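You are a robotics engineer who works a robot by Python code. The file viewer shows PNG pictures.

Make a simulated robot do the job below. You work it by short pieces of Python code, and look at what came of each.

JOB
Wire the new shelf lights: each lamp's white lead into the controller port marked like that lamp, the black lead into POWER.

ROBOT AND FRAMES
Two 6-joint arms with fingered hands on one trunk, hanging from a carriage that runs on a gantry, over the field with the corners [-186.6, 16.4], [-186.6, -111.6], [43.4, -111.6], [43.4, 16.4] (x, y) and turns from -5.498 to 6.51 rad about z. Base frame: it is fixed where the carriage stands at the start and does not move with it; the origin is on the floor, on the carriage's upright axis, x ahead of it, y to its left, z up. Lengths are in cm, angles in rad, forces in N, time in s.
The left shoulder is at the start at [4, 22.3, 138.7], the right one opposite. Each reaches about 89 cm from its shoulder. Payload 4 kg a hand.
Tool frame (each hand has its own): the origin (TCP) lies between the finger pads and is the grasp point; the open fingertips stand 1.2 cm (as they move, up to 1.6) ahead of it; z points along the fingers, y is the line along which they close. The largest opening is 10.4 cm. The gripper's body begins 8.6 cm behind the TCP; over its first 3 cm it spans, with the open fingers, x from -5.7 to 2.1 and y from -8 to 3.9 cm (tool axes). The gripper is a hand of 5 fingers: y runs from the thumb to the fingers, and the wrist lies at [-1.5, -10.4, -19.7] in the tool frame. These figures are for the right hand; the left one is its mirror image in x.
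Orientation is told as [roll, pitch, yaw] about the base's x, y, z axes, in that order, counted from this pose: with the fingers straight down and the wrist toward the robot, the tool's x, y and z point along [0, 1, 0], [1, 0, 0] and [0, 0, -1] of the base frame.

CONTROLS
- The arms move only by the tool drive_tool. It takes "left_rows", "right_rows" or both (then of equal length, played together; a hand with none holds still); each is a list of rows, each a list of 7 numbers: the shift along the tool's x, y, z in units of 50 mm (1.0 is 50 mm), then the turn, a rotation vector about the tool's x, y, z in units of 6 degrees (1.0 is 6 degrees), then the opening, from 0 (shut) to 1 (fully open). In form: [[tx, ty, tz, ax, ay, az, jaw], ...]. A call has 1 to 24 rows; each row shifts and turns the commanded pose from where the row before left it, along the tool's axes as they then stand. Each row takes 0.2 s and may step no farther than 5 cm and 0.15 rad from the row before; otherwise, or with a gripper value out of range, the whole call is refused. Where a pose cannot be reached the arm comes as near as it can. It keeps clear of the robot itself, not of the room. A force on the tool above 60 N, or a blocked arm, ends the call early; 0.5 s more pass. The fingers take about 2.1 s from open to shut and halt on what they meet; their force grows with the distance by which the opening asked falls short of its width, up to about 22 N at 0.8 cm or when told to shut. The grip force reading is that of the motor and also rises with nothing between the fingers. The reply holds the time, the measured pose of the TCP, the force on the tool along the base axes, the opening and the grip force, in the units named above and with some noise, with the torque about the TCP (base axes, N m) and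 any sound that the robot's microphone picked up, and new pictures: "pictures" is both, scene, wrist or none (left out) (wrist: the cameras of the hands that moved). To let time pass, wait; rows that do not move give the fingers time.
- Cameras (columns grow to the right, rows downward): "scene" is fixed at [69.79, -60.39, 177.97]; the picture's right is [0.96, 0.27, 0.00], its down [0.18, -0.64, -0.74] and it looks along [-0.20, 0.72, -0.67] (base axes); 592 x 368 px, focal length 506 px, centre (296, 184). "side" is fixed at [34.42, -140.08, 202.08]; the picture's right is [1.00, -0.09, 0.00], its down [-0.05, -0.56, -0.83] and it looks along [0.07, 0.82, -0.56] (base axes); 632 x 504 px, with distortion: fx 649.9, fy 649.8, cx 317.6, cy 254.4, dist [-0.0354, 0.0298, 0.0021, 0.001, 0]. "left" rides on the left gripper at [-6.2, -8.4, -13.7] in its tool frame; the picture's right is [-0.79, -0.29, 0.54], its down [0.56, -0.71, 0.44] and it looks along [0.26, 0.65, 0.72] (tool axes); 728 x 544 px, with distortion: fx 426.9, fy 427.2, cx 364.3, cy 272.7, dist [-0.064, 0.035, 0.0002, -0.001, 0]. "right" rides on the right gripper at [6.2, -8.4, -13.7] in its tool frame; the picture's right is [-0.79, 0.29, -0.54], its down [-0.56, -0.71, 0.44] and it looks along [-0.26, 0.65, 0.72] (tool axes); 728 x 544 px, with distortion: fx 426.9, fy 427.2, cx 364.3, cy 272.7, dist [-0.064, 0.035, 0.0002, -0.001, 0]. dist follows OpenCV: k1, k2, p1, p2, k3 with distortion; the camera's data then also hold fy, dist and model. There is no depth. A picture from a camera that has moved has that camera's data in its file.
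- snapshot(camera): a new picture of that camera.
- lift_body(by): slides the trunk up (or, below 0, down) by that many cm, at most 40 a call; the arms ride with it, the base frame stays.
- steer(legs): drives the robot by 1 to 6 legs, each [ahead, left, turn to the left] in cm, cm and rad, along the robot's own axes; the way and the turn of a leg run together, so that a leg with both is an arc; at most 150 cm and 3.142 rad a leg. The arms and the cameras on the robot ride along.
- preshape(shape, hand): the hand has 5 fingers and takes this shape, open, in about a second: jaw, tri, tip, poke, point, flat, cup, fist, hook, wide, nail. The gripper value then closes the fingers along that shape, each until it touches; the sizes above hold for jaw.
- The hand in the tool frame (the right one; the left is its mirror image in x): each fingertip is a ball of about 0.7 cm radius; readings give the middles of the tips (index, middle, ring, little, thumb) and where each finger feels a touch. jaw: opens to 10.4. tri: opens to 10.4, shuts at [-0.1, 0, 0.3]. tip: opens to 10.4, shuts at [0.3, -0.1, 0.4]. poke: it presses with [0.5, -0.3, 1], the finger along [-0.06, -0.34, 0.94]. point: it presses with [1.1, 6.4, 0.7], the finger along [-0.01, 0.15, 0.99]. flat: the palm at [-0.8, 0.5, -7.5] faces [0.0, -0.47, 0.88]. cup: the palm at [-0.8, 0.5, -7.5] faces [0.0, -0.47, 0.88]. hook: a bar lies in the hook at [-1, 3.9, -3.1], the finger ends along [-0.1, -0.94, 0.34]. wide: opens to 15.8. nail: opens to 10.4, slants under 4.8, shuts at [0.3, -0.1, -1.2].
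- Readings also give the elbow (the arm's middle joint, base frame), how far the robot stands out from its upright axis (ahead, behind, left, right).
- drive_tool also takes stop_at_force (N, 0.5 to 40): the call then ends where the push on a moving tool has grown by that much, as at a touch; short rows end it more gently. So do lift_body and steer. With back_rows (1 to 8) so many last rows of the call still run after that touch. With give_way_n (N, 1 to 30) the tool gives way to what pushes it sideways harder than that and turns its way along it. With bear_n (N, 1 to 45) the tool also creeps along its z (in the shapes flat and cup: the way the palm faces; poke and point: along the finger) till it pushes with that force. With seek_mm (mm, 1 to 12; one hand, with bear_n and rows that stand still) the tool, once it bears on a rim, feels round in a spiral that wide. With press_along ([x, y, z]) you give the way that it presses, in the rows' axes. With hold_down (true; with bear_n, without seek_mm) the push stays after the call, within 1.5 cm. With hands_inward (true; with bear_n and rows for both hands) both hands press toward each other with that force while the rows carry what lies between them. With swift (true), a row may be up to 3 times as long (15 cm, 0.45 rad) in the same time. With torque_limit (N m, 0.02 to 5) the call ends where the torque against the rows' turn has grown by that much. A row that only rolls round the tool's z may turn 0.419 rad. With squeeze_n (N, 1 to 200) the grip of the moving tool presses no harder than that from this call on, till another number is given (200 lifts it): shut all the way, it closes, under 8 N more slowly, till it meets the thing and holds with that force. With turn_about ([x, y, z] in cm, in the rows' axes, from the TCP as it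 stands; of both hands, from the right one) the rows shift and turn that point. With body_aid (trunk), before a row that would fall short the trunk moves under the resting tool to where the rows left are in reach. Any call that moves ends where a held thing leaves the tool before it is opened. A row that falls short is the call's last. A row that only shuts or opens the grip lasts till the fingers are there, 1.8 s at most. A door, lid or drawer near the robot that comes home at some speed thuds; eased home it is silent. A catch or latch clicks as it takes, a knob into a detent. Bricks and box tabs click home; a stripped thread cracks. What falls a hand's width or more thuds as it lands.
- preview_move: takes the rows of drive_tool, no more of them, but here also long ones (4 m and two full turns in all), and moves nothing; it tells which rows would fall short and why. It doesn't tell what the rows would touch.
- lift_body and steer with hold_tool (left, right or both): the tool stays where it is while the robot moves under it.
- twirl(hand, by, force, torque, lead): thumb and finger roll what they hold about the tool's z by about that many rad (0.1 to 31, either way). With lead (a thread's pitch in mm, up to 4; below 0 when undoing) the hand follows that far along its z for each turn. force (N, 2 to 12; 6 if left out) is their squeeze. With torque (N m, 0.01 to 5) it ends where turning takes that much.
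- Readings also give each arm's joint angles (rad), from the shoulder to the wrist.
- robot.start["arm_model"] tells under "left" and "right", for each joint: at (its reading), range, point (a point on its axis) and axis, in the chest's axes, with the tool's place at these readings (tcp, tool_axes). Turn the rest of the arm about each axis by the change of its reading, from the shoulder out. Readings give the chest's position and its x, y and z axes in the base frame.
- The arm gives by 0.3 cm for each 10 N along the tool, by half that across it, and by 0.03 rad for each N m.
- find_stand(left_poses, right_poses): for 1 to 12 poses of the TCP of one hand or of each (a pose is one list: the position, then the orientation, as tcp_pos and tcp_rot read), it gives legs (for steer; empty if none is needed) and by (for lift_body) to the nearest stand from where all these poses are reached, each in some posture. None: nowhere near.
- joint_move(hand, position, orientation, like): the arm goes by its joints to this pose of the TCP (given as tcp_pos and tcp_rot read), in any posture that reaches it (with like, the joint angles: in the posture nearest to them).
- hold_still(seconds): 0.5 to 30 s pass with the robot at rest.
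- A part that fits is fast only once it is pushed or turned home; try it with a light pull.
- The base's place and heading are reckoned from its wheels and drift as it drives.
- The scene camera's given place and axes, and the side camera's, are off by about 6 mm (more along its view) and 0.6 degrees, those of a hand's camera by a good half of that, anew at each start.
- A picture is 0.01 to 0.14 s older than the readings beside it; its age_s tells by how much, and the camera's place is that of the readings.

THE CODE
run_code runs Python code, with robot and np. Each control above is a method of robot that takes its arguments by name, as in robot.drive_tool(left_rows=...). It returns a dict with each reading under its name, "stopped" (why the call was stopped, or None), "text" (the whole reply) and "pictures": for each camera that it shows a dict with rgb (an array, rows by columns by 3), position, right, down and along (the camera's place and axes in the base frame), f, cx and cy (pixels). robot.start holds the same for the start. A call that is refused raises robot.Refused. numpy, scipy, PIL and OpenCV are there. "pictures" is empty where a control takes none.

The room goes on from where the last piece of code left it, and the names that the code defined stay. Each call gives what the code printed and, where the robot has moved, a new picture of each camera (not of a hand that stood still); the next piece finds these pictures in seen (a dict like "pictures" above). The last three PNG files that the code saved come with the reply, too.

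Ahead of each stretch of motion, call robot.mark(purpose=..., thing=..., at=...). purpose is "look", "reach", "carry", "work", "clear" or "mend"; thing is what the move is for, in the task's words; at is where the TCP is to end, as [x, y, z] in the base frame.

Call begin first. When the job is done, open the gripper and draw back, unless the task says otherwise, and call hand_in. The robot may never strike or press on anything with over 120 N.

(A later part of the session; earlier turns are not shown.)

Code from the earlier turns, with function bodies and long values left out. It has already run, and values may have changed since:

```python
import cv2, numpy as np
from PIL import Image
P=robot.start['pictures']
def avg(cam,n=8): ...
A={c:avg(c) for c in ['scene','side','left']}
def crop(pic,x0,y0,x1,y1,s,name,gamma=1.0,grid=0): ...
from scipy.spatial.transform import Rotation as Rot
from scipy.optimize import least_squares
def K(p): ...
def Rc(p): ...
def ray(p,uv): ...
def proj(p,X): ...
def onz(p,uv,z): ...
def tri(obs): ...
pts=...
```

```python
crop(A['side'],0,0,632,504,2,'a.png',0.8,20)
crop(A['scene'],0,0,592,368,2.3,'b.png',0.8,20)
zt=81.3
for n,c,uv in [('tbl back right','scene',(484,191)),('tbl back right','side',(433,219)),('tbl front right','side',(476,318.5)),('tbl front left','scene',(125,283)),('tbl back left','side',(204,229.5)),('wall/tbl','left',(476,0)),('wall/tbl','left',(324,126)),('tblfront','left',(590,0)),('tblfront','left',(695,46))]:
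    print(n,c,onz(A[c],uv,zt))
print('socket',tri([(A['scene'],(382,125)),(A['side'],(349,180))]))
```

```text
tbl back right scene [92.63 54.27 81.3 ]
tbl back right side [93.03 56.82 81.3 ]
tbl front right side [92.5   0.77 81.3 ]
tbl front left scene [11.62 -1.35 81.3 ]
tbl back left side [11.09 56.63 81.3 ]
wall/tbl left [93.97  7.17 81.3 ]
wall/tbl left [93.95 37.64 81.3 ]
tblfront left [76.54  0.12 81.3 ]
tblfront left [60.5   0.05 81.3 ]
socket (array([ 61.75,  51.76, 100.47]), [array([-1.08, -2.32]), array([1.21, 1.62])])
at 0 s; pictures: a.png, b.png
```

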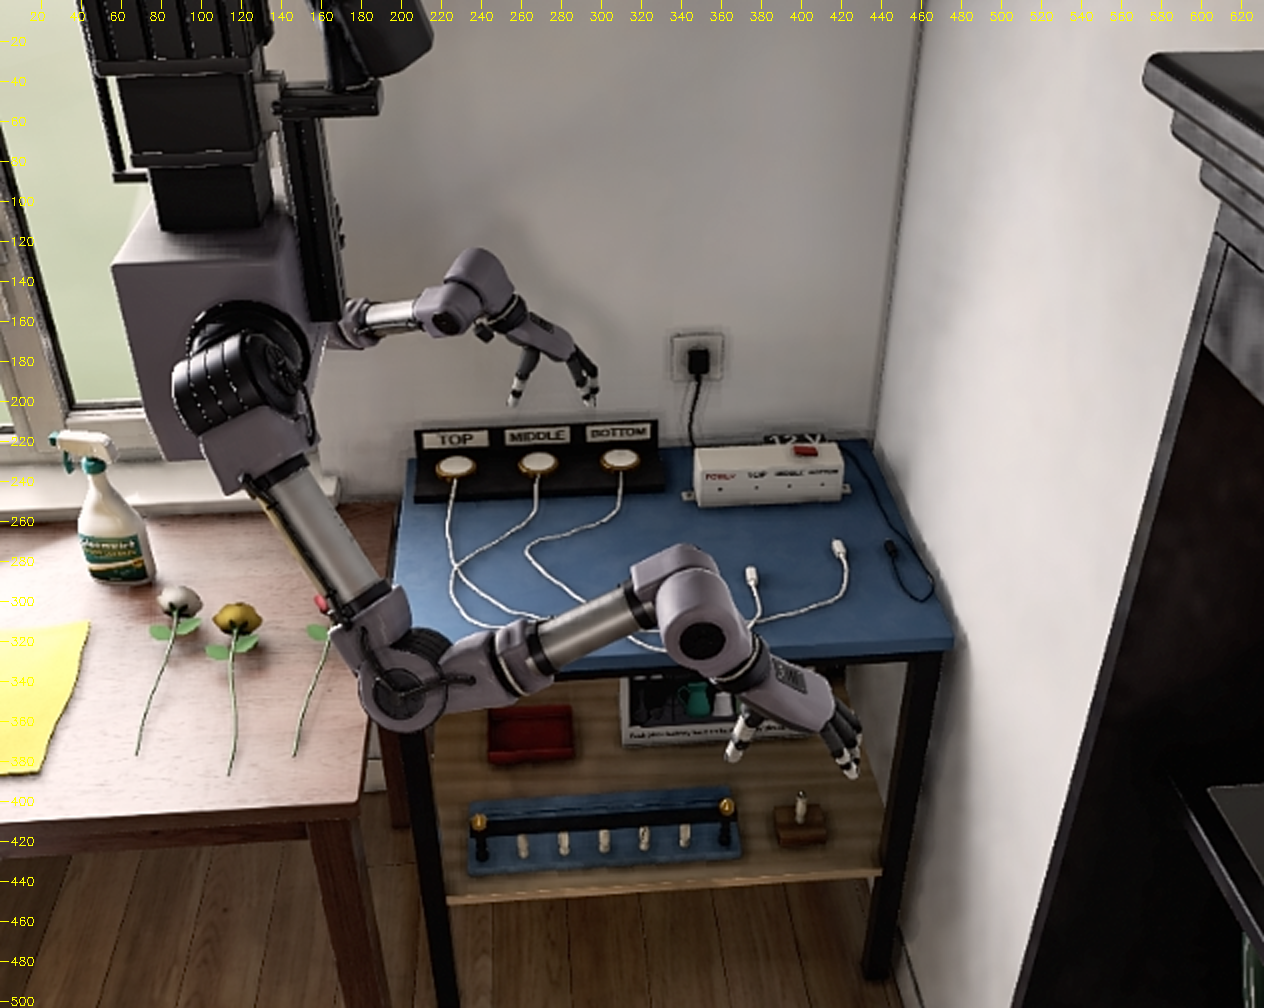

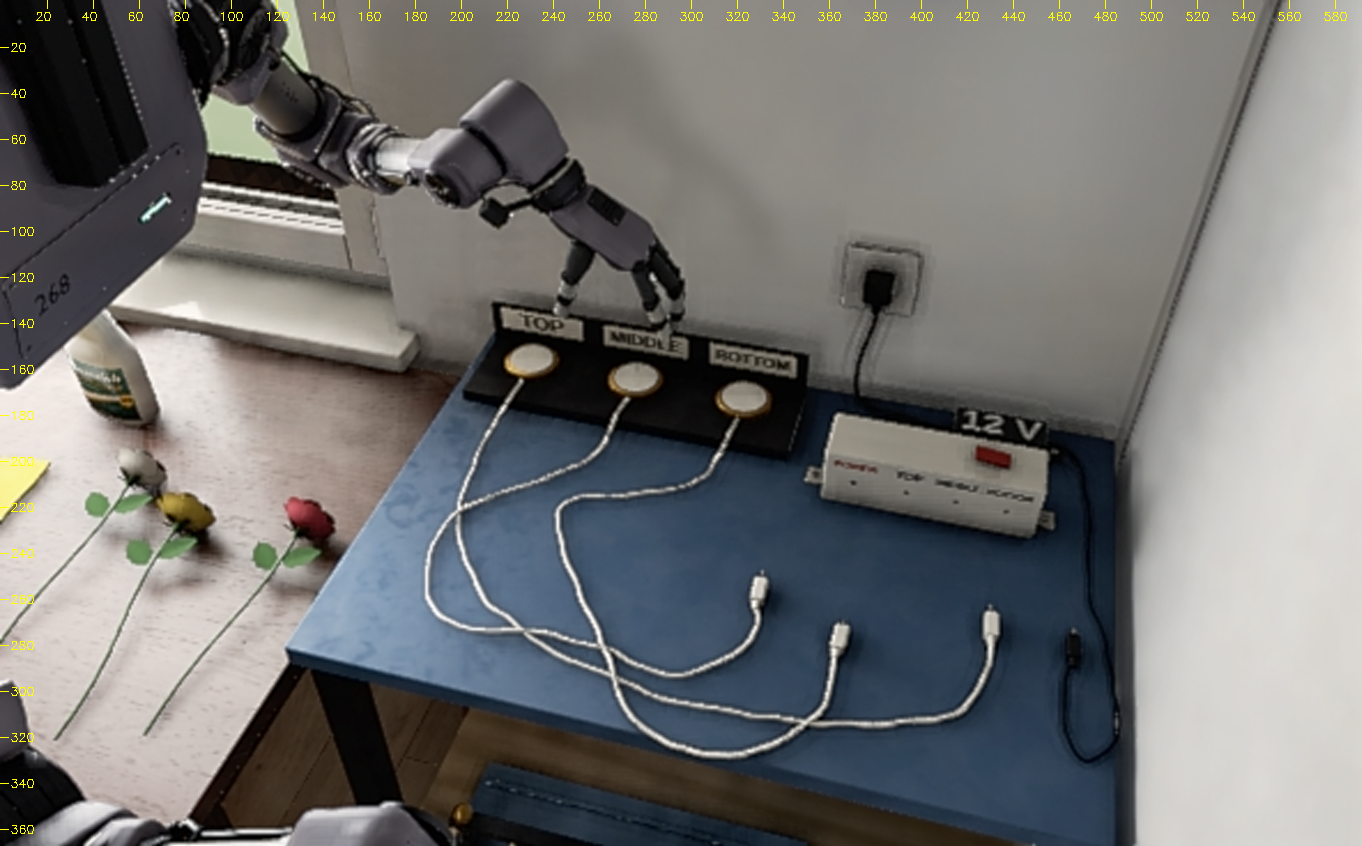

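```python
AM=robot.start['arm_model']
R0=np.array([[0,1,0],[1,0,0],[0,0,-1.]]).T
def Rtool(rpy): return Rot.from_euler('xyz',rpy).as_matrix()@R0
def rpy_of(R): return Rot.from_matrix(R@R0.T).as_euler('xyz')
def fk(q,side='right'):
    m=AM[side]; T=np.eye(4); pts=[]
    for i in range(7):
        p=np.array(m['point'][i]); pts.append(T[:3,:3]@p+T[:3,3])
        a=np.array(m['axis'][i])
        if np.linalg.norm(a)<.5: continue
        R=Rot.from_rotvec(a/np.linalg.norm(a)*(q[i]-m['at'][i])).as_matrix()
        Ti=np.eye(4);Ti[:3,:3]=R;Ti[:3,3]=p-R@p; T=T@Ti
    return T[:3,:3]@np.array(m['tcp'])+T[:3,3], T[:3,:3]@np.array(m['tool_axes']).T, np.array(pts)
idx=[0,1,3,4,5,6]
def ik(p,R,stand,q0=None,side='right'):
    x,y,h,z=stand; Rb=Rot.from_euler('z',h).as_matrix(); o=np.array([x,y,z])
    pc=Rb.T@(np.array(p)-o); Rc_=Rb.T@R
    m=AM[side]; q=np.array(m['at'] if q0 is None else q0,float); rg=np.array(m['range'])[idx]
    def f(v):
        q[idx]=v; a,b,_=fk(q,side); return np.r_[a-pc,20*Rot.from_matrix(b@Rc_.T).as_rotvec()]
    s=least_squares(f,np.clip(q[idx],rg[:,0]+1e-3,rg[:,1]-1e-3),bounds=(rg[:,0],rg[:,1]),max_nfev=40)
    q[idx]=s.x; _,_,pts=fk(q,side)
    marg=np.minimum(s.x-rg[:,0],rg[:,1]-s.x)
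    return q.copy(),np.linalg.norm(s.fun),marg.min(),pts@Rb.T+o
targets=[(56.3,19.5,82.3),(65.5,15.8,82.3),(80.3,21.8,82.3),(88.6,21.2,82.3),(63.4,34,85.1),(80.4,34,85.1)]
for st in [(35,5,0,128),(30,-5,.4,128),(35,-5,.5,128),(35,-10,.6,128),(40,-10,.7,128),(40,-15,.8,128),(35,-5,.5,138.7),(40,-5,.6,138.7),(42,-8,.7,138.7)]:
    print(st)
    for tilt in (0,0.35):
      out=[]
      for t in targets:
        q,e,mg,pt=ik(t,Rtool([tilt,0,0]),st); out.append((round(e,1),round(mg,2)))
      print('  ',tilt,[(float(a),float(b)) for a,b in out],q,pt[3])
r=robot.find_stand(right_poses=[list(t)+[0.2,0,0] for t in targets]); print(r['text'] if 'text' in r else r)
```

```text
(35, 5, 0, 128)
   0 [(21.1, 0.0), (19.5, 0.0), (19.6, 0.0), (15.9, 0.0), (27.8, 0.0), (22.2, 0.0)] [ 0.89 -0.4   0.    0.03  2.86  0.3  -2.65] [ 65.51  -3.86 110.4 ]
   0.35 [(17.4, 0.0), (14.8, 0.0), (15.1, 0.0), (12.1, 0.0), (24.0, 0.0), (18.9, 0.0)] [ 0.74 -0.4   0.    0.03  2.17 -0.51 -1.81] [ 62.65  -3.86 106.71]
(30, -5, 0.4, 128)
   0 [(22.8, 0.0), (17.3, 0.0), (11.9, 0.0), (6.1, 0.0), (25.1, 0.0), (16.0, 0.0)] [ 1.14 -0.4   0.    0.03  0.03 -0.73  0.61] [ 64.79   0.09 117.48]
   0.35 [(18.5, 0.0), (13.4, 0.0), (9.0, 0.0), (4.1, 0.0), (22.2, 0.0), (12.9, 0.0)] [ 1.1  -0.4   0.    0.03  0.28 -0.54  0.47] [ 64.38  -0.08 116.29]
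(35, -5, 0.5, 128)
   0 [(23.5, 0.0), (17.8, 0.0), (12.2, 0.0), (6.7, 0.0), (26.0, 0.0), (15.5, 0.0)] [ 1.14 -0.4   0.    0.03 -0.1  -0.89  0.81] [ 69.11   3.54 117.5 ]
   0.35 [(17.8, 0.0), (14.0, 0.0), (9.4, 0.0), (4.4, 0.0), (22.7, 0.0), (13.6, 0.0)] [ 0.62 -0.4   0.    0.92  0.03 -0.99  0.6 ] [ 61.06  -0.85 103.98]
(35, -10, 0.6, 128)
   0 [(24.1, 0.0), (18.0, 0.0), (10.8, 0.0), (4.9, 0.0), (23.9, 0.0), (13.6, 0.0)] [ 1.14 -0.4   0.    0.03 -0.26 -0.86  1.  ] [ 68.07   1.89 117.43]
   0.35 [(20.2, 0.0), (14.7, 0.0), (8.7, 0.0), (3.2, 0.0), (22.1, 0.0), (12.0, 0.0)] [ 0.82 -0.4   0.    0.57 -0.16 -0.88  0.88] [ 64.17  -0.78 108.68]
(40, -10, 0.7, 128)
   0 [(25.1, 0.0), (18.9, 0.0), (11.4, 0.0), (5.5, 0.0), (24.3, 0.0), (13.4, 0.0)] [ 1.14 -0.4   0.    0.03 -0.32 -1.01  1.14] [ 71.72   5.14 117.44]
   0.35 [(18.1, 0.0), (15.7, 0.0), (9.4, 0.0), (3.9, 0.0), (22.8, 0.0), (12.5, 0.0)] [ 0.57 -0.4   0.    1.02 -0.19 -1.07  0.86] [ 63.82  -1.52 103.  ]
(40, -15, 0.8, 128)
   0 [(24.7, 0.0), (18.3, 0.0), (9.4, 0.0), (3.1, 0.0), (21.9, 0.0), (10.6, 0.0)] [ 1.13 -0.4   0.    0.03 -0.48 -0.99  1.33] [ 69.99   3.16 117.18]
   0.35 [(21.8, 0.0), (15.9, 0.0), (8.2, 0.0), (2.1, 0.0), (21.3, 0.0), (10.2, 0.0)] [ 0.73 -0.4   0.    0.73 -0.41 -0.98  1.16] [ 65.42  -1.54 106.41]
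(35, -5, 0.5, 138.7)
   0 [(13.3, 0.0), (15.0, 0.0), (8.1, 0.0), (2.5, 0.0), (19.2, 0.0), (10.6, 0.0)] [ 0.68 -0.4   0.    0.03 -1.9  -0.39  2.28] [ 62.34  -0.16 116.01]
   0.35 [(10.6, 0.0), (11.0, 0.0), (6.3, 0.0), (0.7, 0.0), (13.2, 0.0), (6.2, 0.0)] [ 0.68 -0.4   0.    0.03 -2.03 -0.32  2.6 ] [ 62.33  -0.16 116.  ]
(40, -5, 0.6, 138.7)
   0 [(14.2, 0.0), (15.9, 0.0), (9.6, 0.0), (3.5, 0.0), (23.2, 0.0), (11.3, 0.0)] [ 0.65 -0.4   0.    0.03 -1.81 -0.49  2.26] [ 66.14   2.15 115.35]
   0.35 [(11.2, 0.0), (11.9, 0.0), (7.0, 0.0), (1.4, 0.0), (13.8, 0.0), (8.5, 0.0)] [ 0.58 -0.4   0.    0.17 -1.9  -0.33  2.5 ] [ 64.64   1.12 113.79]
(42, -8, 0.7, 138.7)
   0 [(14.9, 0.0), (16.6, 0.0), (9.1, 0.0), (2.8, 0.0), (22.5, 0.0), (10.8, 0.0)] [ 0.68 -0.4   0.    0.03 -1.62 -0.56  2.16] [ 67.86   2.2  116.05]
   0.35 [(11.8, 0.0), (12.9, 0.0), (5.7, 0.0), (1.0, 0.0), (13.3, 0.0), (7.7, 0.0)] [ 0.65 -0.4   0.    0.03 -1.91 -0.51  2.61] [ 67.22   1.66 115.25]
legs: [[22.5, 7.5, 0.0], [0.0, 0.0, 1.047]]
by: 0.0
at 0 s; pictures: scene, side
```

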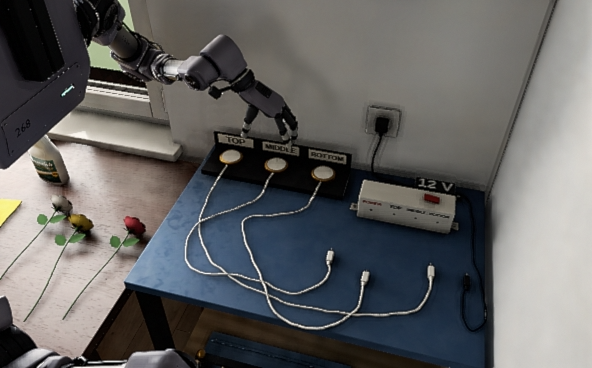

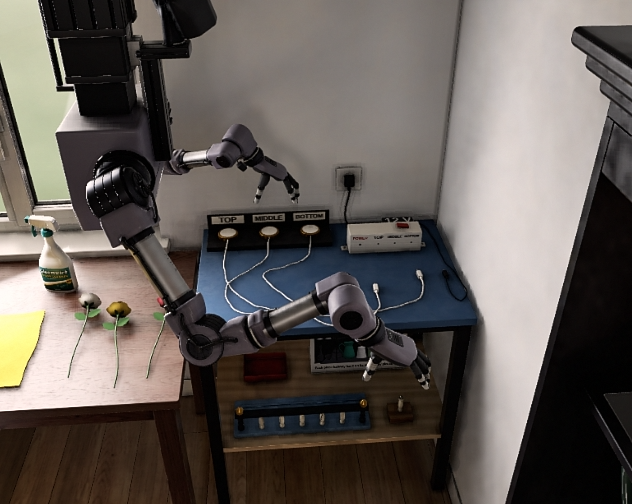

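```python
import itertools,time
def rodr(a,t):
    Kx=np.array([[0,-a[2],a[1]],[a[2],0,-a[0]],[-a[1],a[0],0]]); return np.eye(3)+np.sin(t)*Kx+(1-np.cos(t))*Kx@Kx
MD={s:dict(P=np.array(AM[s]['point']),A=np.array([np.array(a)/max(np.linalg.norm(a),1e-9) for a in AM[s]['axis']]),at=np.array(AM[s]['at']),rg=np.array(AM[s]['range']),tcp=np.array(AM[s]['tcp']),ta=np.array(AM[s]['tool_axes']).T) for s in AM}
def fk2(q,side='right'):
    m=MD[side];R=np.eye(3);t=np.zeros(3);pts=[];ax=[]
    for i in range(7):
        pts.append(R@m['P'][i]+t); ax.append(R@m['A'][i])
        if i==2: continue
        Ri=rodr(m['A'][i],q[i]-m['at'][i]); t=t+R@(m['P'][i]-Ri@m['P'][i]); R=R@Ri
    return R@m['tcp']+t,R@m['ta'],np.array(pts),np.array(ax)
def ik(p,R,stand,q0=None,side='right'):
    x,y,h,z=stand; Rb=rodr([0,0,1],h); o=np.array([x,y,z])
    pc=Rb.T@(np.array(p)-o); Rg=Rb.T@R; m=MD[side]
    q=np.array(m['at'] if q0 is None else q0,float)
    for it in range(40):
        a,b,pts,ax=fk2(q,side)
        e=np.r_[pc-a,20*cv2.Rodrigues(Rg@b.T)[0].ravel()]
        if np.linalg.norm(e)<0.01: break
        J=np.vstack([np.cross(ax[idx],a-pts[idx]).T,20*ax[idx].T])
        dq=np.linalg.solve(J.T@J+0.5*np.eye(6),J.T@e); dq*=min(1,0.4/np.abs(dq).max())
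        q[idx]=np.clip(q[idx]+dq,m['rg'][idx,0],m['rg'][idx,1])
    marg=np.minimum(q-m['rg'][:,0],m['rg'][:,1]-q)[idx]
    return q,np.linalg.norm(e),min(marg.min(),abs(q[5])),pts@Rb.T+o
res=[];t0=time.time()
for st in itertools.product([15,22,29,36,43],[-20,-13,-7],[0.9,1.1,1.3,1.5],[138.7,131,123]):
    mm=9;ex=0;q=None
    for t in targets[::-1]:
        q,e,mg,pt=ik(t,Rtool([0.2,0,0]),st,q)
        if e>0.1: mm=-1;break
        mm=min(mm,mg);ex=max(ex,pt[3,0])
    res.append((mm,st,ex))
res.sort(key=lambda r:-r[0])
for r in res[:25]: print(r)
print(time.time()-t0)
```

```text
(np.float64(0.4723223001140271), (15, -7, 1.5, 138.7), np.float64(60.932426993884235))
(np.float64(0.45986220654110954), (15, -13, 1.5, 131), np.float64(62.9214030561603))
(np.float64(0.45008542264021195), (15, -13, 1.5, 138.7), np.float64(58.99486231582211))
(np.float64(0.4333614891779407), (15, -20, 1.5, 131), np.float64(59.64595382662749))
(np.float64(0.43042253826750443), (15, -7, 1.5, 131), np.float64(66.1261467531169))
(np.float64(0.3064908884055031), (15, -20, 1.5, 123), np.float64(62.86950222491227))
(np.float64(0.30323984088138584), (15, -7, 1.3, 138.7), np.float64(56.547897226666116))
(np.float64(0.2944748889357529), (15, -13, 1.5, 123), np.float64(67.96450563571449))
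(np.float64(0.27336109751551624), (15, -13, 1.3, 138.7), np.float64(55.90416533356932))
(np.float64(0.2663301631860085), (15, -7, 1.3, 131), np.float64(58.97326782294385))
(np.float64(0.25395829894105204), (22, -20, 1.5, 138.7), np.float64(61.73734626197972))
(np.float64(0.24340391733186711), (22, -13, 1.5, 138.7), np.float64(64.00974977353599))
(np.float64(0.238394490781649), (22, -7, 1.5, 138.7), np.float64(66.13285698797294))
(np.float64(0.23478882062425346), (15, -13, 1.3, 131), np.float64(57.407319835966405))
(np.float64(0.22462852030778033), (15, -7, 1.3, 123), np.float64(62.3172873288975))
(np.float64(0.21479425052019674), (22, -20, 1.5, 131), np.float64(64.67416222852498))
(np.float64(0.19339363377788152), (15, -13, 1.3, 123), np.float64(59.71856956637099))
(np.float64(0.19237928747912433), (22, -13, 1.5, 131), np.float64(68.29114274519854))
(np.float64(0.178204465869813), (15, -20, 1.3, 123), np.float64(57.56531303289288))
(np.float64(0.17523501997847266), (22, -7, 1.5, 131), np.float64(72.06820363156679))
(np.float64(0.17390266264240115), (22, -20, 1.5, 123), np.float64(68.19540851663035))
(np.float64(0.14180953894958526), (15, -7, 1.1, 138.7), np.float64(54.23328629821077))
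(np.float64(0.13447828418938634), (22, -13, 1.5, 123), np.float64(74.29745911905648))
(np.float64(0.09775856465486493), (22, -7, 1.3, 138.7), np.float64(60.22888286913005))
(np.float64(0.09285294471144312), (22, -13, 1.3, 138.7), np.float64(59.32625299235346))
6.103318214416504
at 0 s; pictures: none, as the robot has not moved
```

```python
crop(A['side'],0,170,220,420,5,'a.png',0.8,10)
crop(A['scene'],0,90,220,340,5,'b.png',0.8,10)
for n,a,b in [('red rose',(134,226),None),('yellow rose',(80,222),(118,309)),('white rose',(61,204),(89,301)),('bottle base',(55,181),(61,289)),('sill corner',(181,146),(168,239))]:
    if b: print(n,tri([(A['scene'],a),(A['side'],b)]))
res=[]
for st in itertools.product([3,9,15,21],[-20,-14,-8],[1.3,1.45,1.6,1.75],[138.7,132]):
    mm=9;ex=0;q=None
    for t in targets[::-1]:
        q,e,mg,pt=ik(t,Rtool([0.2,0,0]),st,q)
        if e>0.1: mm=-1;break
        mm=min(mm,mg);ex=max(ex,pt[3,0])
    lt=rodr([0,0,1],st[2])@np.array([36.5,33.7,-33.9])+[st[0],st[1],st[3]]
    res.append((round(float(mm),2),st,round(float(ex),1),lt))
res.sort(key=lambda r:-r[0])
for r in res[:25]: print(r)
```

```text
yellow rose (array([-11.68,  14.75,  80.01]), [array([-0.99, -2.24]), array([1.24, 1.82])])
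white rose (array([-21.31,  19.9 ,  79.53]), [array([-1.06, -2.49]), array([1.34, 2.09])])
bottle base (array([-33.23,  31.8 ,  75.51]), [array([-1.37, -3.32]), array([1.76, 2.91])])
sill corner (array([-1.2 , 54.61, 78.45]), [array([-0.91, -2.45]), array([1.21, 2.07])])
(0.61, (9, -8, 1.45, 138.7), 54.6, array([-20.06,  32.29, 104.8 ]))
(0.61, (15, -20, 1.75, 138.7), 60.8, array([-24.67,   9.91, 104.8 ]))
(0.58, (3, -8, 1.45, 132), 51.8, array([-26.06,  32.29,  98.1 ]))
(0.58, (9, -14, 1.45, 132), 55.5, array([-20.06,  26.29,  98.1 ]))
(0.55, (9, -8, 1.45, 132), 57.6, array([-20.06,  32.29,  98.1 ]))
(0.54, (15, -14, 1.6, 138.7), 60.7, array([-19.75,  21.5 , 104.8 ]))
(0.53, (9, -14, 1.6, 138.7), 54.6, array([-25.75,  21.5 , 104.8 ]))
(0.52, (9, -14, 1.6, 132), 58.7, array([-25.75,  21.5 ,  98.1 ]))
(0.5, (15, -14, 1.6, 132), 65.1, array([-19.75,  21.5 ,  98.1 ]))
(0.5, (15, -8, 1.6, 138.7), 63.0, array([-19.75,  27.5 , 104.8 ]))
(0.5, (21, -20, 1.75, 138.7), 66.9, array([-18.67,   9.91, 104.8 ]))
(0.49, (15, -20, 1.6, 132), 61.8, array([-19.75,  15.5 ,  98.1 ]))
(0.48, (9, -8, 1.3, 132), 54.4, array([-13.71,  36.18,  98.1 ]))
(0.48, (21, -14, 1.75, 138.7), 69.8, array([-18.67,  15.91, 104.8 ]))
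(0.47, (15, -14, 1.75, 138.7), 63.7, array([-24.67,  15.91, 104.8 ]))
(0.46, (9, -8, 1.6, 138.7), 56.9, array([-25.75,  27.5 , 104.8 ]))
(0.45, (9, -20, 1.6, 132), 55.6, array([-25.75,  15.5 ,  98.1 ]))
(0.44, (9, -8, 1.3, 138.7), 53.2, array([-13.71,  36.18, 104.8 ]))
(0.43, (15, -20, 1.6, 138.7), 58.2, array([-19.75,  15.5 , 104.8 ]))
(0.43, (15, -8, 1.45, 138.7), 59.4, array([-14.06,  32.29, 104.8 ]))
(0.43, (15, -8, 1.45, 132), 63.0, array([-14.06,  32.29,  98.1 ]))
(0.42, (15, -20, 1.75, 132), 65.9, array([-24.67,   9.91,  98.1 ]))
(0.41, (9, -20, 1.75, 132), 60.7, array([-30.67,   9.91,  98.1 ]))
(0.41, (9, -14, 1.75, 138.7), 57.6, array([-30.67,  15.91, 104.8 ]))
(0.4, (15, -14, 1.45, 138.7), 57.8, array([-14.06,  26.29, 104.8 ]))
at 0 s; pictures: a.png, b.png
```

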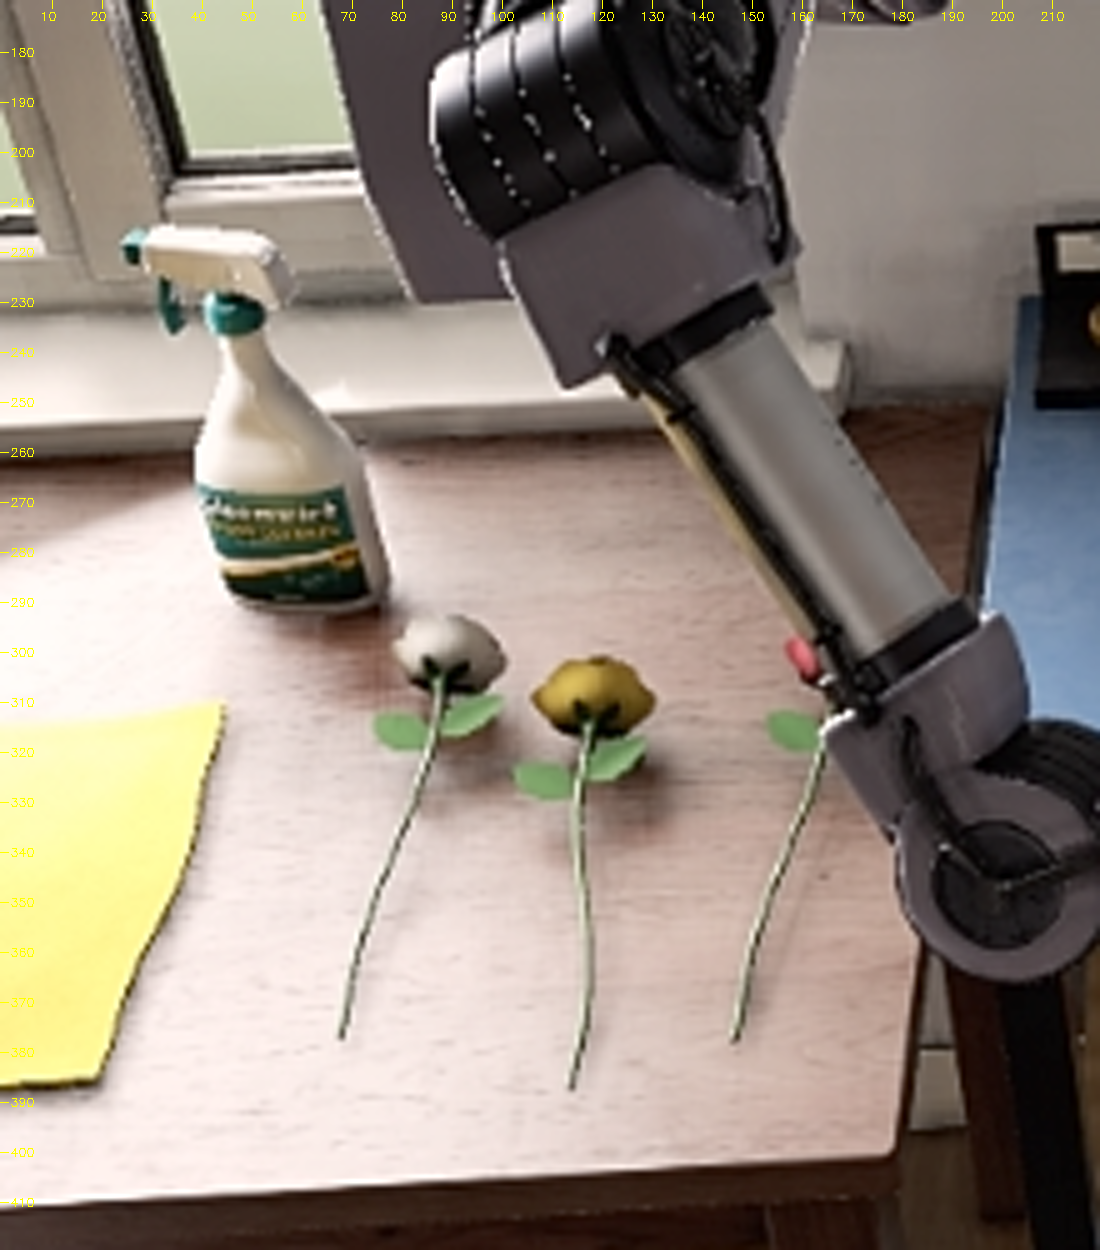

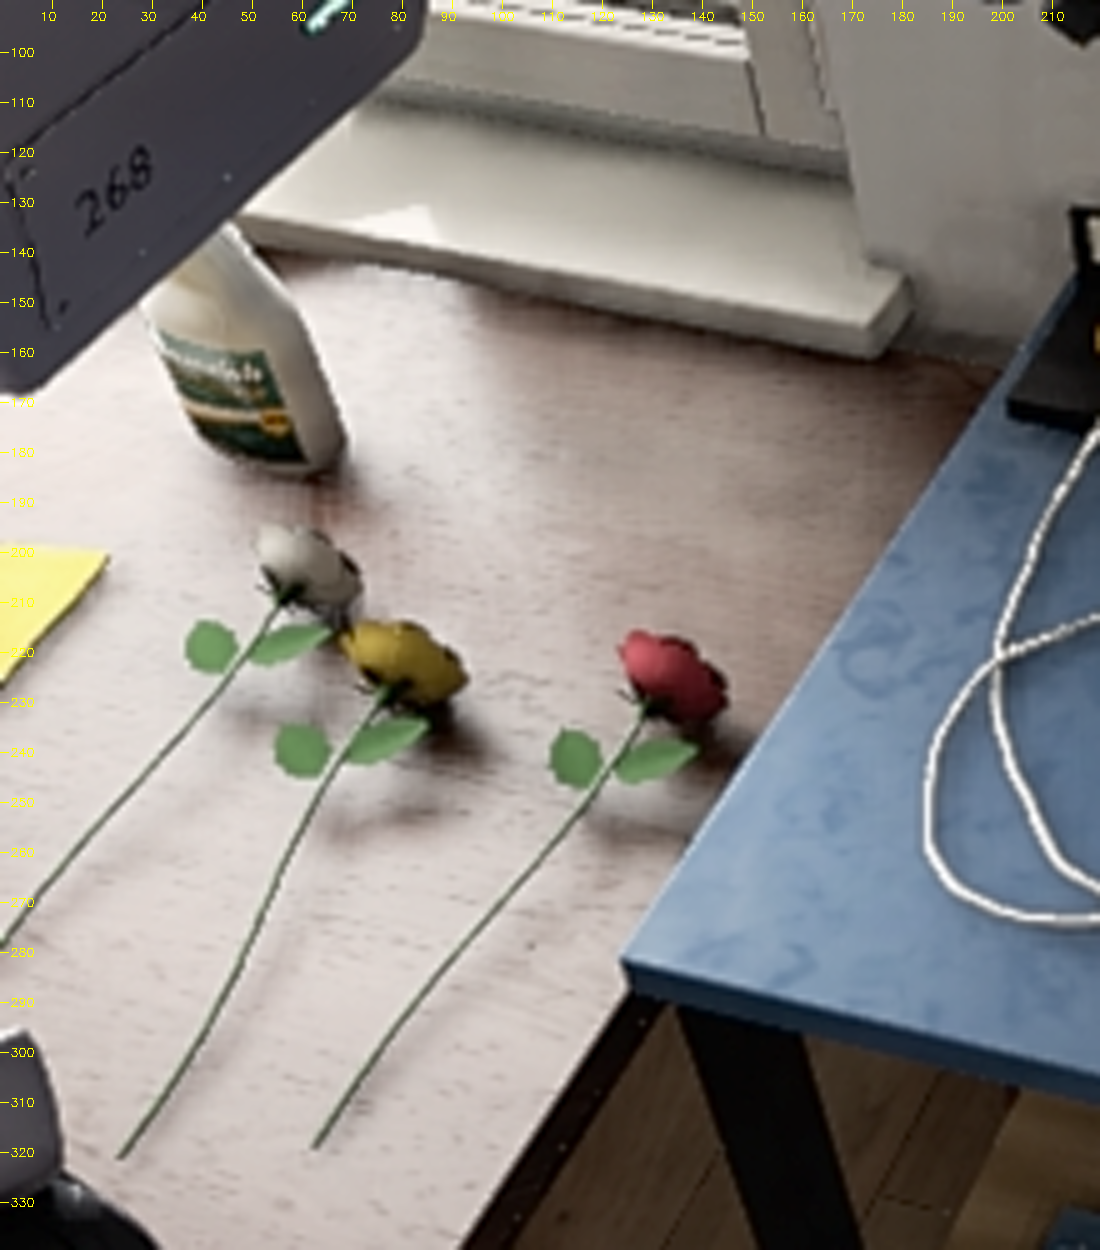

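```python
last=robot.start
def pose(r=None):
    r=r or last; return np.array(r['right_tcp_pos'],float),Rtool(r['right_tcp_rot'])
def rows_from(p,R,seq):
    rows=[]
    for p2,R2,j in seq:
        t=R.T@(np.array(p2)-p)/5; w=Rot.from_matrix(R.T@R2).as_rotvec()/np.radians(6)
        rows.append([float(v) for v in np.r_[t,w,j]]); p,R=np.array(p2),R2
    return rows
from scipy.interpolate import PchipInterpolator
def path(p,R,j0,wps,step=3.0,rstep=0.11,nmin=3,n=None):
    """smooth path through waypoints (pos,R,jaw)"""
    Ps=[p]+[np.array(w[0],float) for w in wps]; Rs=[R]+[w[1] for w in wps]; Js=[j0]+[w[2] for w in wps]
    rv=[Rot.from_matrix(r@R.T).as_rotvec() for r in Rs]
    d=[max(np.linalg.norm(Ps[i+1]-Ps[i])/step,Rot.from_matrix(Rs[i].T@Rs[i+1]).magnitude()/rstep,0.3) for i in range(len(wps))]
    s=np.r_[0,np.cumsum(d)]
    f=PchipInterpolator(s,np.c_[np.array(Ps),np.array(rv),Js])
    n=n or min(24,max(nmin,int(np.ceil(s[-1]*1.3))+1))
    u=np.arange(1,n+1)/n; u=0.45*u+0.55*(3*u**2-2*u**3)
    V=f(u*s[-1])
    return [(v[:3],Rot.from_rotvec(v[3:6]).as_matrix()@R,float(np.clip(v[6],0,1))) for v in V]
def show(r):
    for k in ['t','stopped','right_tcp_pos','right_tcp_rot','right_ft_force','right_moment','right_finger_gap','right_finger_force','right_fingertips','right_joint angles','chest position']:
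        print(k,r.get(k),end='; ')
    print()
    for l in r['text'].split('\n'):
        if not l.startswith(('left_','right_tcp','right_ft','right_mom','right_finger_','right_fingertips','right_joint','right_shape','right_elbow','t:','trunk','stands','chest','robot x')): print('  ',l)
def campose(p,R):
    c=dict(A['left']); c['position']=p+R@np.array([6.2,-8.4,-13.7]); 
    Rr=Rc(P['right'])@pose(robot.start)[1]
    M=Rr@R.T; c['right'],c['down'],c['along']=M; return c
ports={'POWER':(63.38,35.82,85.11),'TOP':(69.34,35.85,85.13),'MIDDLE':(74.86,35.89,85.11),'BOTTOM':(80.36,35.91,85.12)}
stand=(15,-14,1.6,138.7)
for pp,yaw in [((66,16,100),0.7),((66,16,98),0.8),((68,14,98),0.9)]:
    R=Rot.from_euler('z',yaw).as_matrix()@Rtool([0.2,0,0]); c=campose(np.array(pp),R)
    print(pp,yaw,c['position'],proj(c,list(ports.values())).round().tolist(),proj(c,targets[:4]).round().tolist(),ik(pp,R,stand)[:3])
pw=np.array([67,15,99.]); Rw=Rot.from_euler('z',0.8).as_matrix()@Rtool([0.2,0,0])
Rb=rodr([0,0,1],1.6); pb=Rb.T@(pw-[15,-14,0]); Rbb=Rb.T@Rw; print(pb,rpy_of(Rbb))
p,R=pose(); rows=rows_from(p,R,path(p,R,1,[(pb,Rbb,0.34)]))
print(len(rows)); print(robot.preview_move(right_rows=rows)['text'])
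```

```text
(66, 16, 100) 0.7 [ 57.41  13.15 114.66] [[145.0, 225.0], [218.0, 211.0], [275.0, 201.0], [325.0, 193.0]] [[107.0, 475.0], [266.0, 461.0], [383.0, 324.0], [447.0, 304.0]] (array([-1.14,  1.41,  0.  ,  2.32, -0.09, -0.76,  2.27]), np.float64(18.567372251358844), np.float64(0.010296960462371718))
(66, 16, 98) 0.8 [ 57.74  12.31 112.66] [[171.0, 202.0], [245.0, 196.0], [304.0, 192.0], [354.0, 188.0]] [[106.0, 451.0], [271.0, 454.0], [405.0, 326.0], [472.0, 313.0]] (array([-1.04,  1.17,  0.  ,  2.36,  0.22, -0.64,  1.62]), np.float64(23.513639242626404), np.float64(0.11679718427818031))
(68, 14, 98) 0.9 [ 60.15   9.51 112.66] [[167.0, 180.0], [241.0, 181.0], [300.0, 182.0], [353.0, 183.0]] [[72.0, 408.0], [235.0, 432.0], [390.0, 323.0], [463.0, 316.0]] (array([-1.15,  1.42,  0.  ,  2.35,  0.1 , -0.28,  1.62]), np.float64(32.856274743881485), np.float64(0.0))
[ 27.47 -52.82  99.  ] [ 0.2  0.  -0.8]
16
right hand would fall short: row 9, 10, 11, 12, 13, 14, 15, 16 (row 9: the arm can't take that pose from this posture; short by 1.6 cm and 0.035 rad; the last pose is in reach with the trunk moved by 10.0 cm; with body_aid the robot looks for a place from which the rows are in reach)
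right fingertips at the last pose, as now bent (base frame): [[32.3, -56.0, 98.9], [30.9, -57.4, 98.4], [29.4, -58.9, 98.4], [27.1, -60.5, 99.6], [23.4, -48.3, 98.8]]
at 0 s; pictures: scene, side
```

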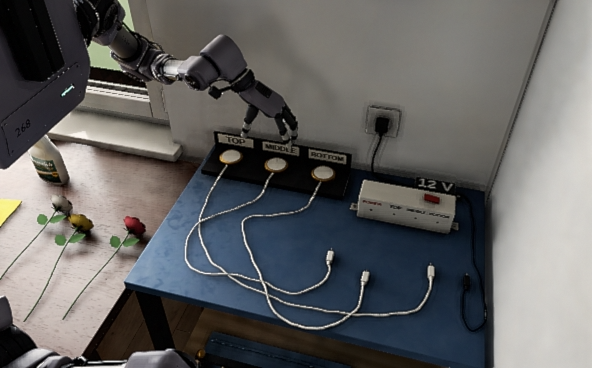

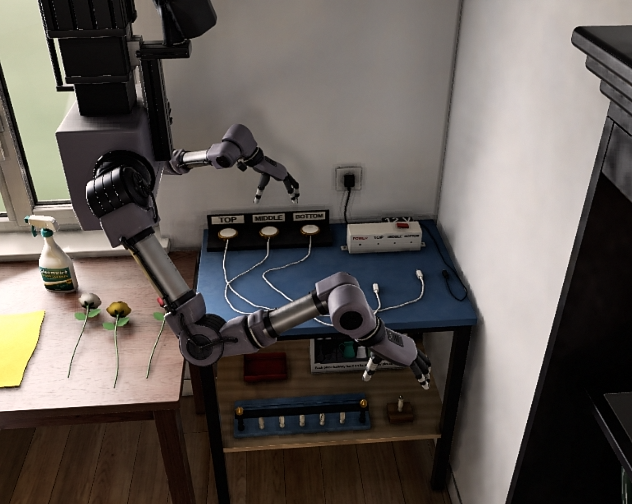

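```python
def Rw_(yaw,tilt=0.2): return Rot.from_euler('z',yaw).as_matrix()@Rtool([tilt,0,0])
T2=[(88.6,21.2,82.3),(87,21.2,91),(80.4,34,85.1),(80.4,30,93),(80.3,21.8,82.3),(80.3,21.8,92),(65.5,15.8,82.3),(65.5,15.8,92),(63.4,34,85.1),(63.4,32,97),(56.3,19.5,82.3),(56.3,19.5,92)]
res=[]
for st in itertools.product([0,5,10,15,20],[-20,-14,-8],[1.3,1.45,1.6,1.75],[138.7,144]):
    mm=9;q=None;qs=[]
    for t in T2:
        q,e,mg,pt=ik(t,Rw_(0),st,q); qs.append(q.copy())
        if e>0.1: mm=-1;break
        mm=min(mm,mg)
    lt=rodr([0,0,1],st[2])@np.array([36.5,33.7,-33.9])+[st[0],st[1],st[3]]
    res.append((round(float(mm),2),st,lt,qs))
res.sort(key=lambda r:-r[0])
for r in res[:14]: print(r[:3])
print(np.array(res[0][3]))
print(np.array([r for r in res if r[1]==(15,-14,1.6,138.7)][0][3]))
```

```text
(0.48, (15, -14, 1.6, 144), array([-19.75,  21.5 , 110.1 ]))
(0.44, (10, -8, 1.3, 138.7), array([-12.71,  36.18, 104.8 ]))
(0.43, (15, -8, 1.45, 144), array([-14.06,  32.29, 110.1 ]))
(0.42, (15, -8, 1.6, 144), array([-19.75,  27.5 , 110.1 ]))
(0.41, (10, -8, 1.45, 138.7), array([-19.06,  32.29, 104.8 ]))
(0.41, (20, -20, 1.75, 144), array([-19.67,   9.91, 110.1 ]))
(0.4, (15, -20, 1.6, 138.7), array([-19.75,  15.5 , 104.8 ]))
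(0.4, (15, -14, 1.45, 138.7), array([-14.06,  26.29, 104.8 ]))
(0.39, (10, -14, 1.6, 138.7), array([-24.75,  21.5 , 104.8 ]))
(0.38, (20, -14, 1.6, 144), array([-14.75,  21.5 , 110.1 ]))
(0.37, (15, -8, 1.45, 138.7), array([-14.06,  32.29, 104.8 ]))
(0.37, (20, -14, 1.75, 144), array([-19.67,  15.91, 110.1 ]))
(0.37, (20, -8, 1.6, 144), array([-14.75,  27.5 , 110.1 ]))
(0.36, (15, -14, 1.75, 144), array([-24.67,  15.91, 110.1 ]))
[[ 0.12  0.64  0.    0.62 -0.02 -0.58  1.66]
 [-0.22  0.84  0.    1.24  0.17 -0.93  1.8 ]
 [ 0.39  0.49  0.    0.59 -0.25 -0.78  1.68]
 [ 0.05  0.66  0.    1.24  0.   -1.14  1.68]
 [-0.09  0.57  0.    1.04 -0.13 -0.83  1.84]
 [-0.3   0.79  0.    1.48  0.09 -1.11  1.9 ]
 [-0.38  0.36  0.    1.52 -0.38 -1.08  1.99]
 [-0.51  0.53  0.    1.9  -0.22 -1.36  1.99]
 [ 0.16  0.24  0.    1.13 -0.45 -1.15  1.81]
 [ 0.05  0.34  0.    1.63 -0.31 -1.53  1.66]
 [-0.27  0.12  0.    1.52 -0.6  -1.17  1.93]
 [-0.32  0.16  0.    1.88 -0.51 -1.44  1.77]]
[[-0.08  0.76  0.    1.    0.12 -0.8   1.7 ]
 [-0.38  1.02  0.    1.44  0.31 -1.01  1.93]
 [ 0.26  0.55  0.    0.94 -0.12 -1.01  1.62]
 [-0.    0.76  0.    1.43  0.1  -1.28  1.7 ]
 [-0.21  0.68  0.    1.3  -0.01 -1.    1.85]
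 [-0.44  0.99  0.    1.67  0.23 -1.18  2.04]
 [-0.46  0.44  0.    1.73 -0.3  -1.24  1.97]
 [-0.58  0.69  0.    2.08 -0.1  -1.5   2.07]
 [ 0.12  0.27  0.    1.34 -0.39 -1.32  1.73]
 [ 0.08  0.39  0.    1.76 -0.27 -1.68  1.62]
 [-0.31  0.14  0.    1.72 -0.55 -1.32  1.83]
 [-0.32  0.19  0.    2.04 -0.48 -1.6   1.69]]
at 0 s; pictures: none, as the robot has not moved
```

```python
stand=(14,-14,1.55,138.7)
q0=np.array([-0.3,0.8,0,1.7,0,-1.2,1.8])
for pp,yaw in [((70,19,95),0.5),((68,20,95),0.5),((68,20,94),0.6),((70,20,94),0.7),((67,22,94),0.45),((72,20,95),0.4)]:
    R=Rw_(yaw); c=campose(np.array(pp),R)
    print(pp,yaw,c['position'],proj(c,list(ports.values())).round().tolist(),proj(c,targets[:4]).round().tolist(),ik(pp,R,stand,q0)[:3])
pw=np.array([68,20,95.]); Rw=Rw_(0.5)
Rb=rodr([0,0,1],stand[2]); pb=Rb.T@(pw-[stand[0],stand[1],0]); Rbb=Rb.T@Rw; print(pb,rpy_of(Rbb))
p,R=pose(); rows=rows_from(p,R,path(p,R,1,[(pb,Rbb,0.34)]))
print(len(rows)); print(robot.preview_move(right_rows=rows)['text'])
th=stand[2]; V=np.array([[np.sin(th),-(1-np.cos(th))],[1-np.cos(th),np.sin(th)]])/th
leg=np.linalg.solve(V,stand[:2]); print(leg)
for u in np.linspace(0.1,1,10):
    t=th*u; o=np.array([[np.sin(t),-(1-np.cos(t))],[1-np.cos(t),np.sin(t)]])/th@leg; Rz=rodr([0,0,1],t)[:2,:2]
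    print(round(t,2),o,'R',o+Rz@pb[:2],'L',o+Rz@[43.9,39.7],o+Rz@[-2,53.6])
```

```text
(70, 19, 95) 0.5 [ 61.02  17.92 109.66] [[34.0, 255.0], [137.0, 221.0], [211.0, 196.0], [272.0, 176.0]] [[31.0, 630.0], [258.0, 537.0], [369.0, 326.0], [435.0, 287.0]] (array([-0.74,  1.14,  0.  ,  2.  ,  0.14, -0.96,  1.95]), np.float64(2.3607735984811034), np.float64(0.4133012562247611))
(68, 20, 95) 0.5 [ 59.02  18.92 109.66] [[80.0, 255.0], [174.0, 221.0], [242.0, 197.0], [298.0, 178.0]] [[94.0, 608.0], [297.0, 525.0], [394.0, 323.0], [455.0, 286.0]] (array([-0.75,  1.17,  0.  ,  2.03,  0.1 , -1.  ,  2.02]), np.float64(0.0009396893988968817), np.float64(0.4010655199860931))
(68, 20, 94) 0.6 [ 59.17  18.03 108.66] [[103.0, 231.0], [198.0, 207.0], [268.0, 189.0], [325.0, 175.0]] [[79.0, 585.0], [293.0, 525.0], [410.0, 329.0], [476.0, 297.0]] (array([-0.77,  1.17,  0.  ,  1.98,  0.07, -0.89,  1.96]), np.float64(0.00632207833033295), np.float64(0.37946718514405176))
(70, 20, 94) 0.7 [ 61.41  17.15 108.66] [[92.0, 225.0], [192.0, 208.0], [266.0, 196.0], [328.0, 186.0]] [[12.0, 591.0], [250.0, 547.0], [402.0, 350.0], [476.0, 323.0]] (array([-0.88,  1.31,  0.  ,  1.91,  0.03, -0.68,  2.07]), np.float64(1.8580316512228514), np.float64(0.27110766140985754))
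(67, 22, 94) 0.45 [ 57.98  21.37 108.66] [[102.0, 271.0], [194.0, 231.0], [260.0, 202.0], [314.0, 180.0]] [[147.0, 638.0], [342.0, 538.0], [418.0, 325.0], [473.0, 283.0]] (array([-0.48,  0.85,  0.  ,  1.98,  0.08, -1.17,  1.68]), np.float64(0.0001029817346460771), np.float64(0.5288703670037156))
(72, 20, 95) 0.4 [ 62.96  19.82 109.66] [[-28.0, 309.0], [89.0, 256.0], [171.0, 219.0], [235.0, 191.0]] [[-6.0, 750.0], [252.0, 587.0], [351.0, 342.0], [416.0, 292.0]] (array([-0.86,  1.36,  0.  ,  1.94,  0.14, -0.93,  2.28]), np.float64(0.16310934240549776), np.float64(0.2950503715838244))
[ 35.12 -53.28  95.  ] [ 0.2  -0.   -1.05]
14
every row is in reach
right fingertips at the last pose, as now bent (base frame): [[38.9, -57.5, 94.9], [37.2, -58.6, 94.4], [35.4, -59.7, 94.4], [32.8, -60.7, 95.6], [32.2, -47.9, 94.8]]
[  0.23 -21.93]
0.16 [ 0.19 -2.18] R [ 43.11 -49.4 ] L [37.44 43.82] [-10.06  50.47]
0.31 [ 0.72 -4.31] R [ 50.41 -44.34] L [30.42 46.89] [-17.54  46.13]
0.47 [ 1.57 -6.33] R [ 56.85 -38.21] L [23.   48.84] [-24.26  40.68]
0.62 [ 2.72 -8.19] R [ 62.26 -31.15] L [15.38 49.63] [-30.05  34.27]
0.78 [ 4.14 -9.86] R [ 66.51 -23.35] L [ 7.73 49.22] [-34.79  27.04]
0.93 [  5.81 -11.28] R [ 69.51 -14.99] L [ 0.23 47.64] [-38.36  19.16]
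1.09 [  7.67 -12.43] R [71.18 -6.26] L [-6.94 44.93] [-40.66  10.83]
1.24 [  9.69 -13.28] R [71.49  2.63] L [-13.6   41.13] [-41.65   2.24]
1.4 [ 11.82 -13.81] R [70.42 11.45] L [-19.59  36.36] [-41.31  -6.4 ]
1.55 [ 14. -14.] R [68. 20.] L [-24.78  30.72] [-39.63 -14.88]
at 0 s; pictures: scene, side
```

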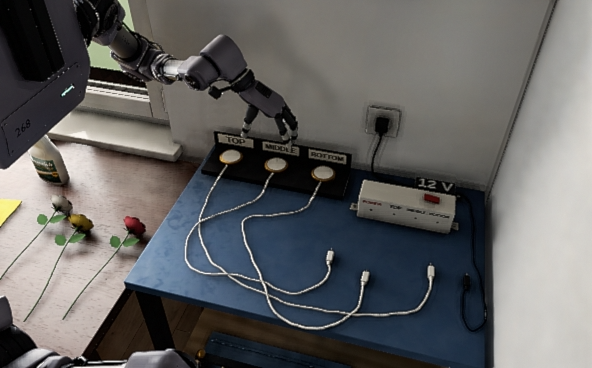

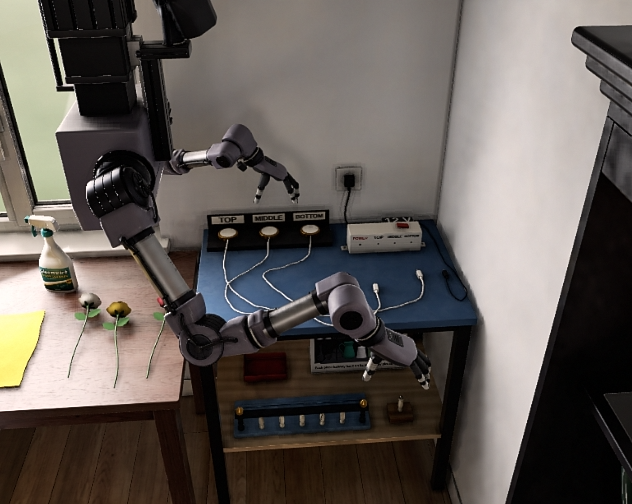

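```python
pw=np.array([67.5,21,95.]); Rw=Rw_(0.45)
pb=Rb.T@(pw-[stand[0],stand[1],0]); Rbb=Rb.T@Rw
robot.mark(purpose='reach',thing="TOP lamp's white lead",at=[float(v) for v in pw])
last=robot.preshape(shape='tri',hand='right'); show(last)
p,R=pose(); rows=rows_from(p,R,path(p,R,1,[(pb,Rbb,0.34)]))
last=robot.drive_tool(right_rows=rows); show(last)
if not last['stopped']:
    last=robot.steer(legs=[[float(leg[0]),float(leg[1]),1.55]]); print(last['text'])
```

```text
t 0.9; stopped None; right_tcp_pos [59.25, -42.66, 103.72]; right_tcp_rot [-0.002, 0.0, 0.001]; right_ft_force [-0.5, 0.1, -0.1]; right_moment [0.0, 0.03, 0.01]; right_finger_gap 10.39; right_finger_force 0.1; right_fingertips [[1.22, 5.82, 0.27], [-1.03, 5.82, 0.47], [-2.63, -0.74, -5.09], [-4.16, -1.0, -5.54], [-0.03, -5.85, 0.23]]; right_joint angles [0.436, 0.44, 0.0, 1.611, 0.435, -1.398, 0.017]; chest position [0.06, 0.06, 138.76]; 
t 4.4; stopped None; right_tcp_pos [36.14, -52.25, 95.11]; right_tcp_rot [0.199, 0.003, -1.102]; right_ft_force [0.3, 0.5, -1.0]; right_moment [-0.03, -0.01, 0.01]; right_finger_gap 3.45; right_finger_force 0.0; right_fingertips [[0.8, 2.4, 0.44], [-1.01, 2.4, 0.44], [-2.61, -0.68, -5.62], [-4.19, -1.03, -6.19], [0.0, -2.65, 0.35]]; right_joint angles [-0.571, 0.967, 0.0, 2.033, 0.106, -1.15, 1.806]; chest position [0.06, 0.07, 138.76]; 
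   right joints allow a turn about the tool's z of: [1.047, -0.175]
t: 8.7
left_tcp_pos: [-18.18, 23.09, 104.71]
left_tcp_rot: [-0.001, -0.001, 1.541]
left_ft_force: [-0.6, 0.5, 0.1]
left_moment: [0.01, -0.03, -0.02]
left_finger_gap: 10.35
left_finger_force: 0.2
left_shape: jaw
left_fingertips: [[-1.14, 5.79, 0.26], [1.09, 5.91, 0.44], [3.05, 5.85, 0.08], [5.51, 5.5, -1.77], [0.05, -5.92, 0.22]]
left_joint angles: [-0.363, 0.745, 0.0, 2.508, 0.377, -1.384, 0.59]
left_elbow: [-31.69, -15.17, 114.0]
right_tcp_pos: [67.93, 20.15, 95.01]
right_tcp_rot: [0.197, 0.005, 0.438]
right_ft_force: [-0.2, 0.4, 0.3]
right_moment: [0.01, 0.0, 0.0]
right_finger_gap: 3.4
right_finger_force: 0.1
right_shape: tri
right_fingertips: [[0.8, 2.4, 0.44], [-0.97, 2.49, 0.38], [-2.61, -0.68, -5.62], [-4.18, -1.0, -6.11], [0.0, -2.65, 0.35]]
right_joint angles: [-0.569, 0.967, 0.0, 2.032, 0.108, -1.15, 1.803]
right_elbow: [64.94, -20.05, 120.7]
trunk travel left (down, up): [-64.0, 16.0]
robot x, y, heading: [14.19, -14.48, 1.541]
stands out: [44.1, 10.9, 53.6, 59.0]
chest position: [14.19, -14.31, 138.71]
chest axes: [[0.0318, 0.9995, -0.0001], [-0.9995, 0.0318, 0.0], [0.0, 0.0001, 1.0]]
cut short: leg 1
at 9 s; pictures: scene, right, left, side
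```

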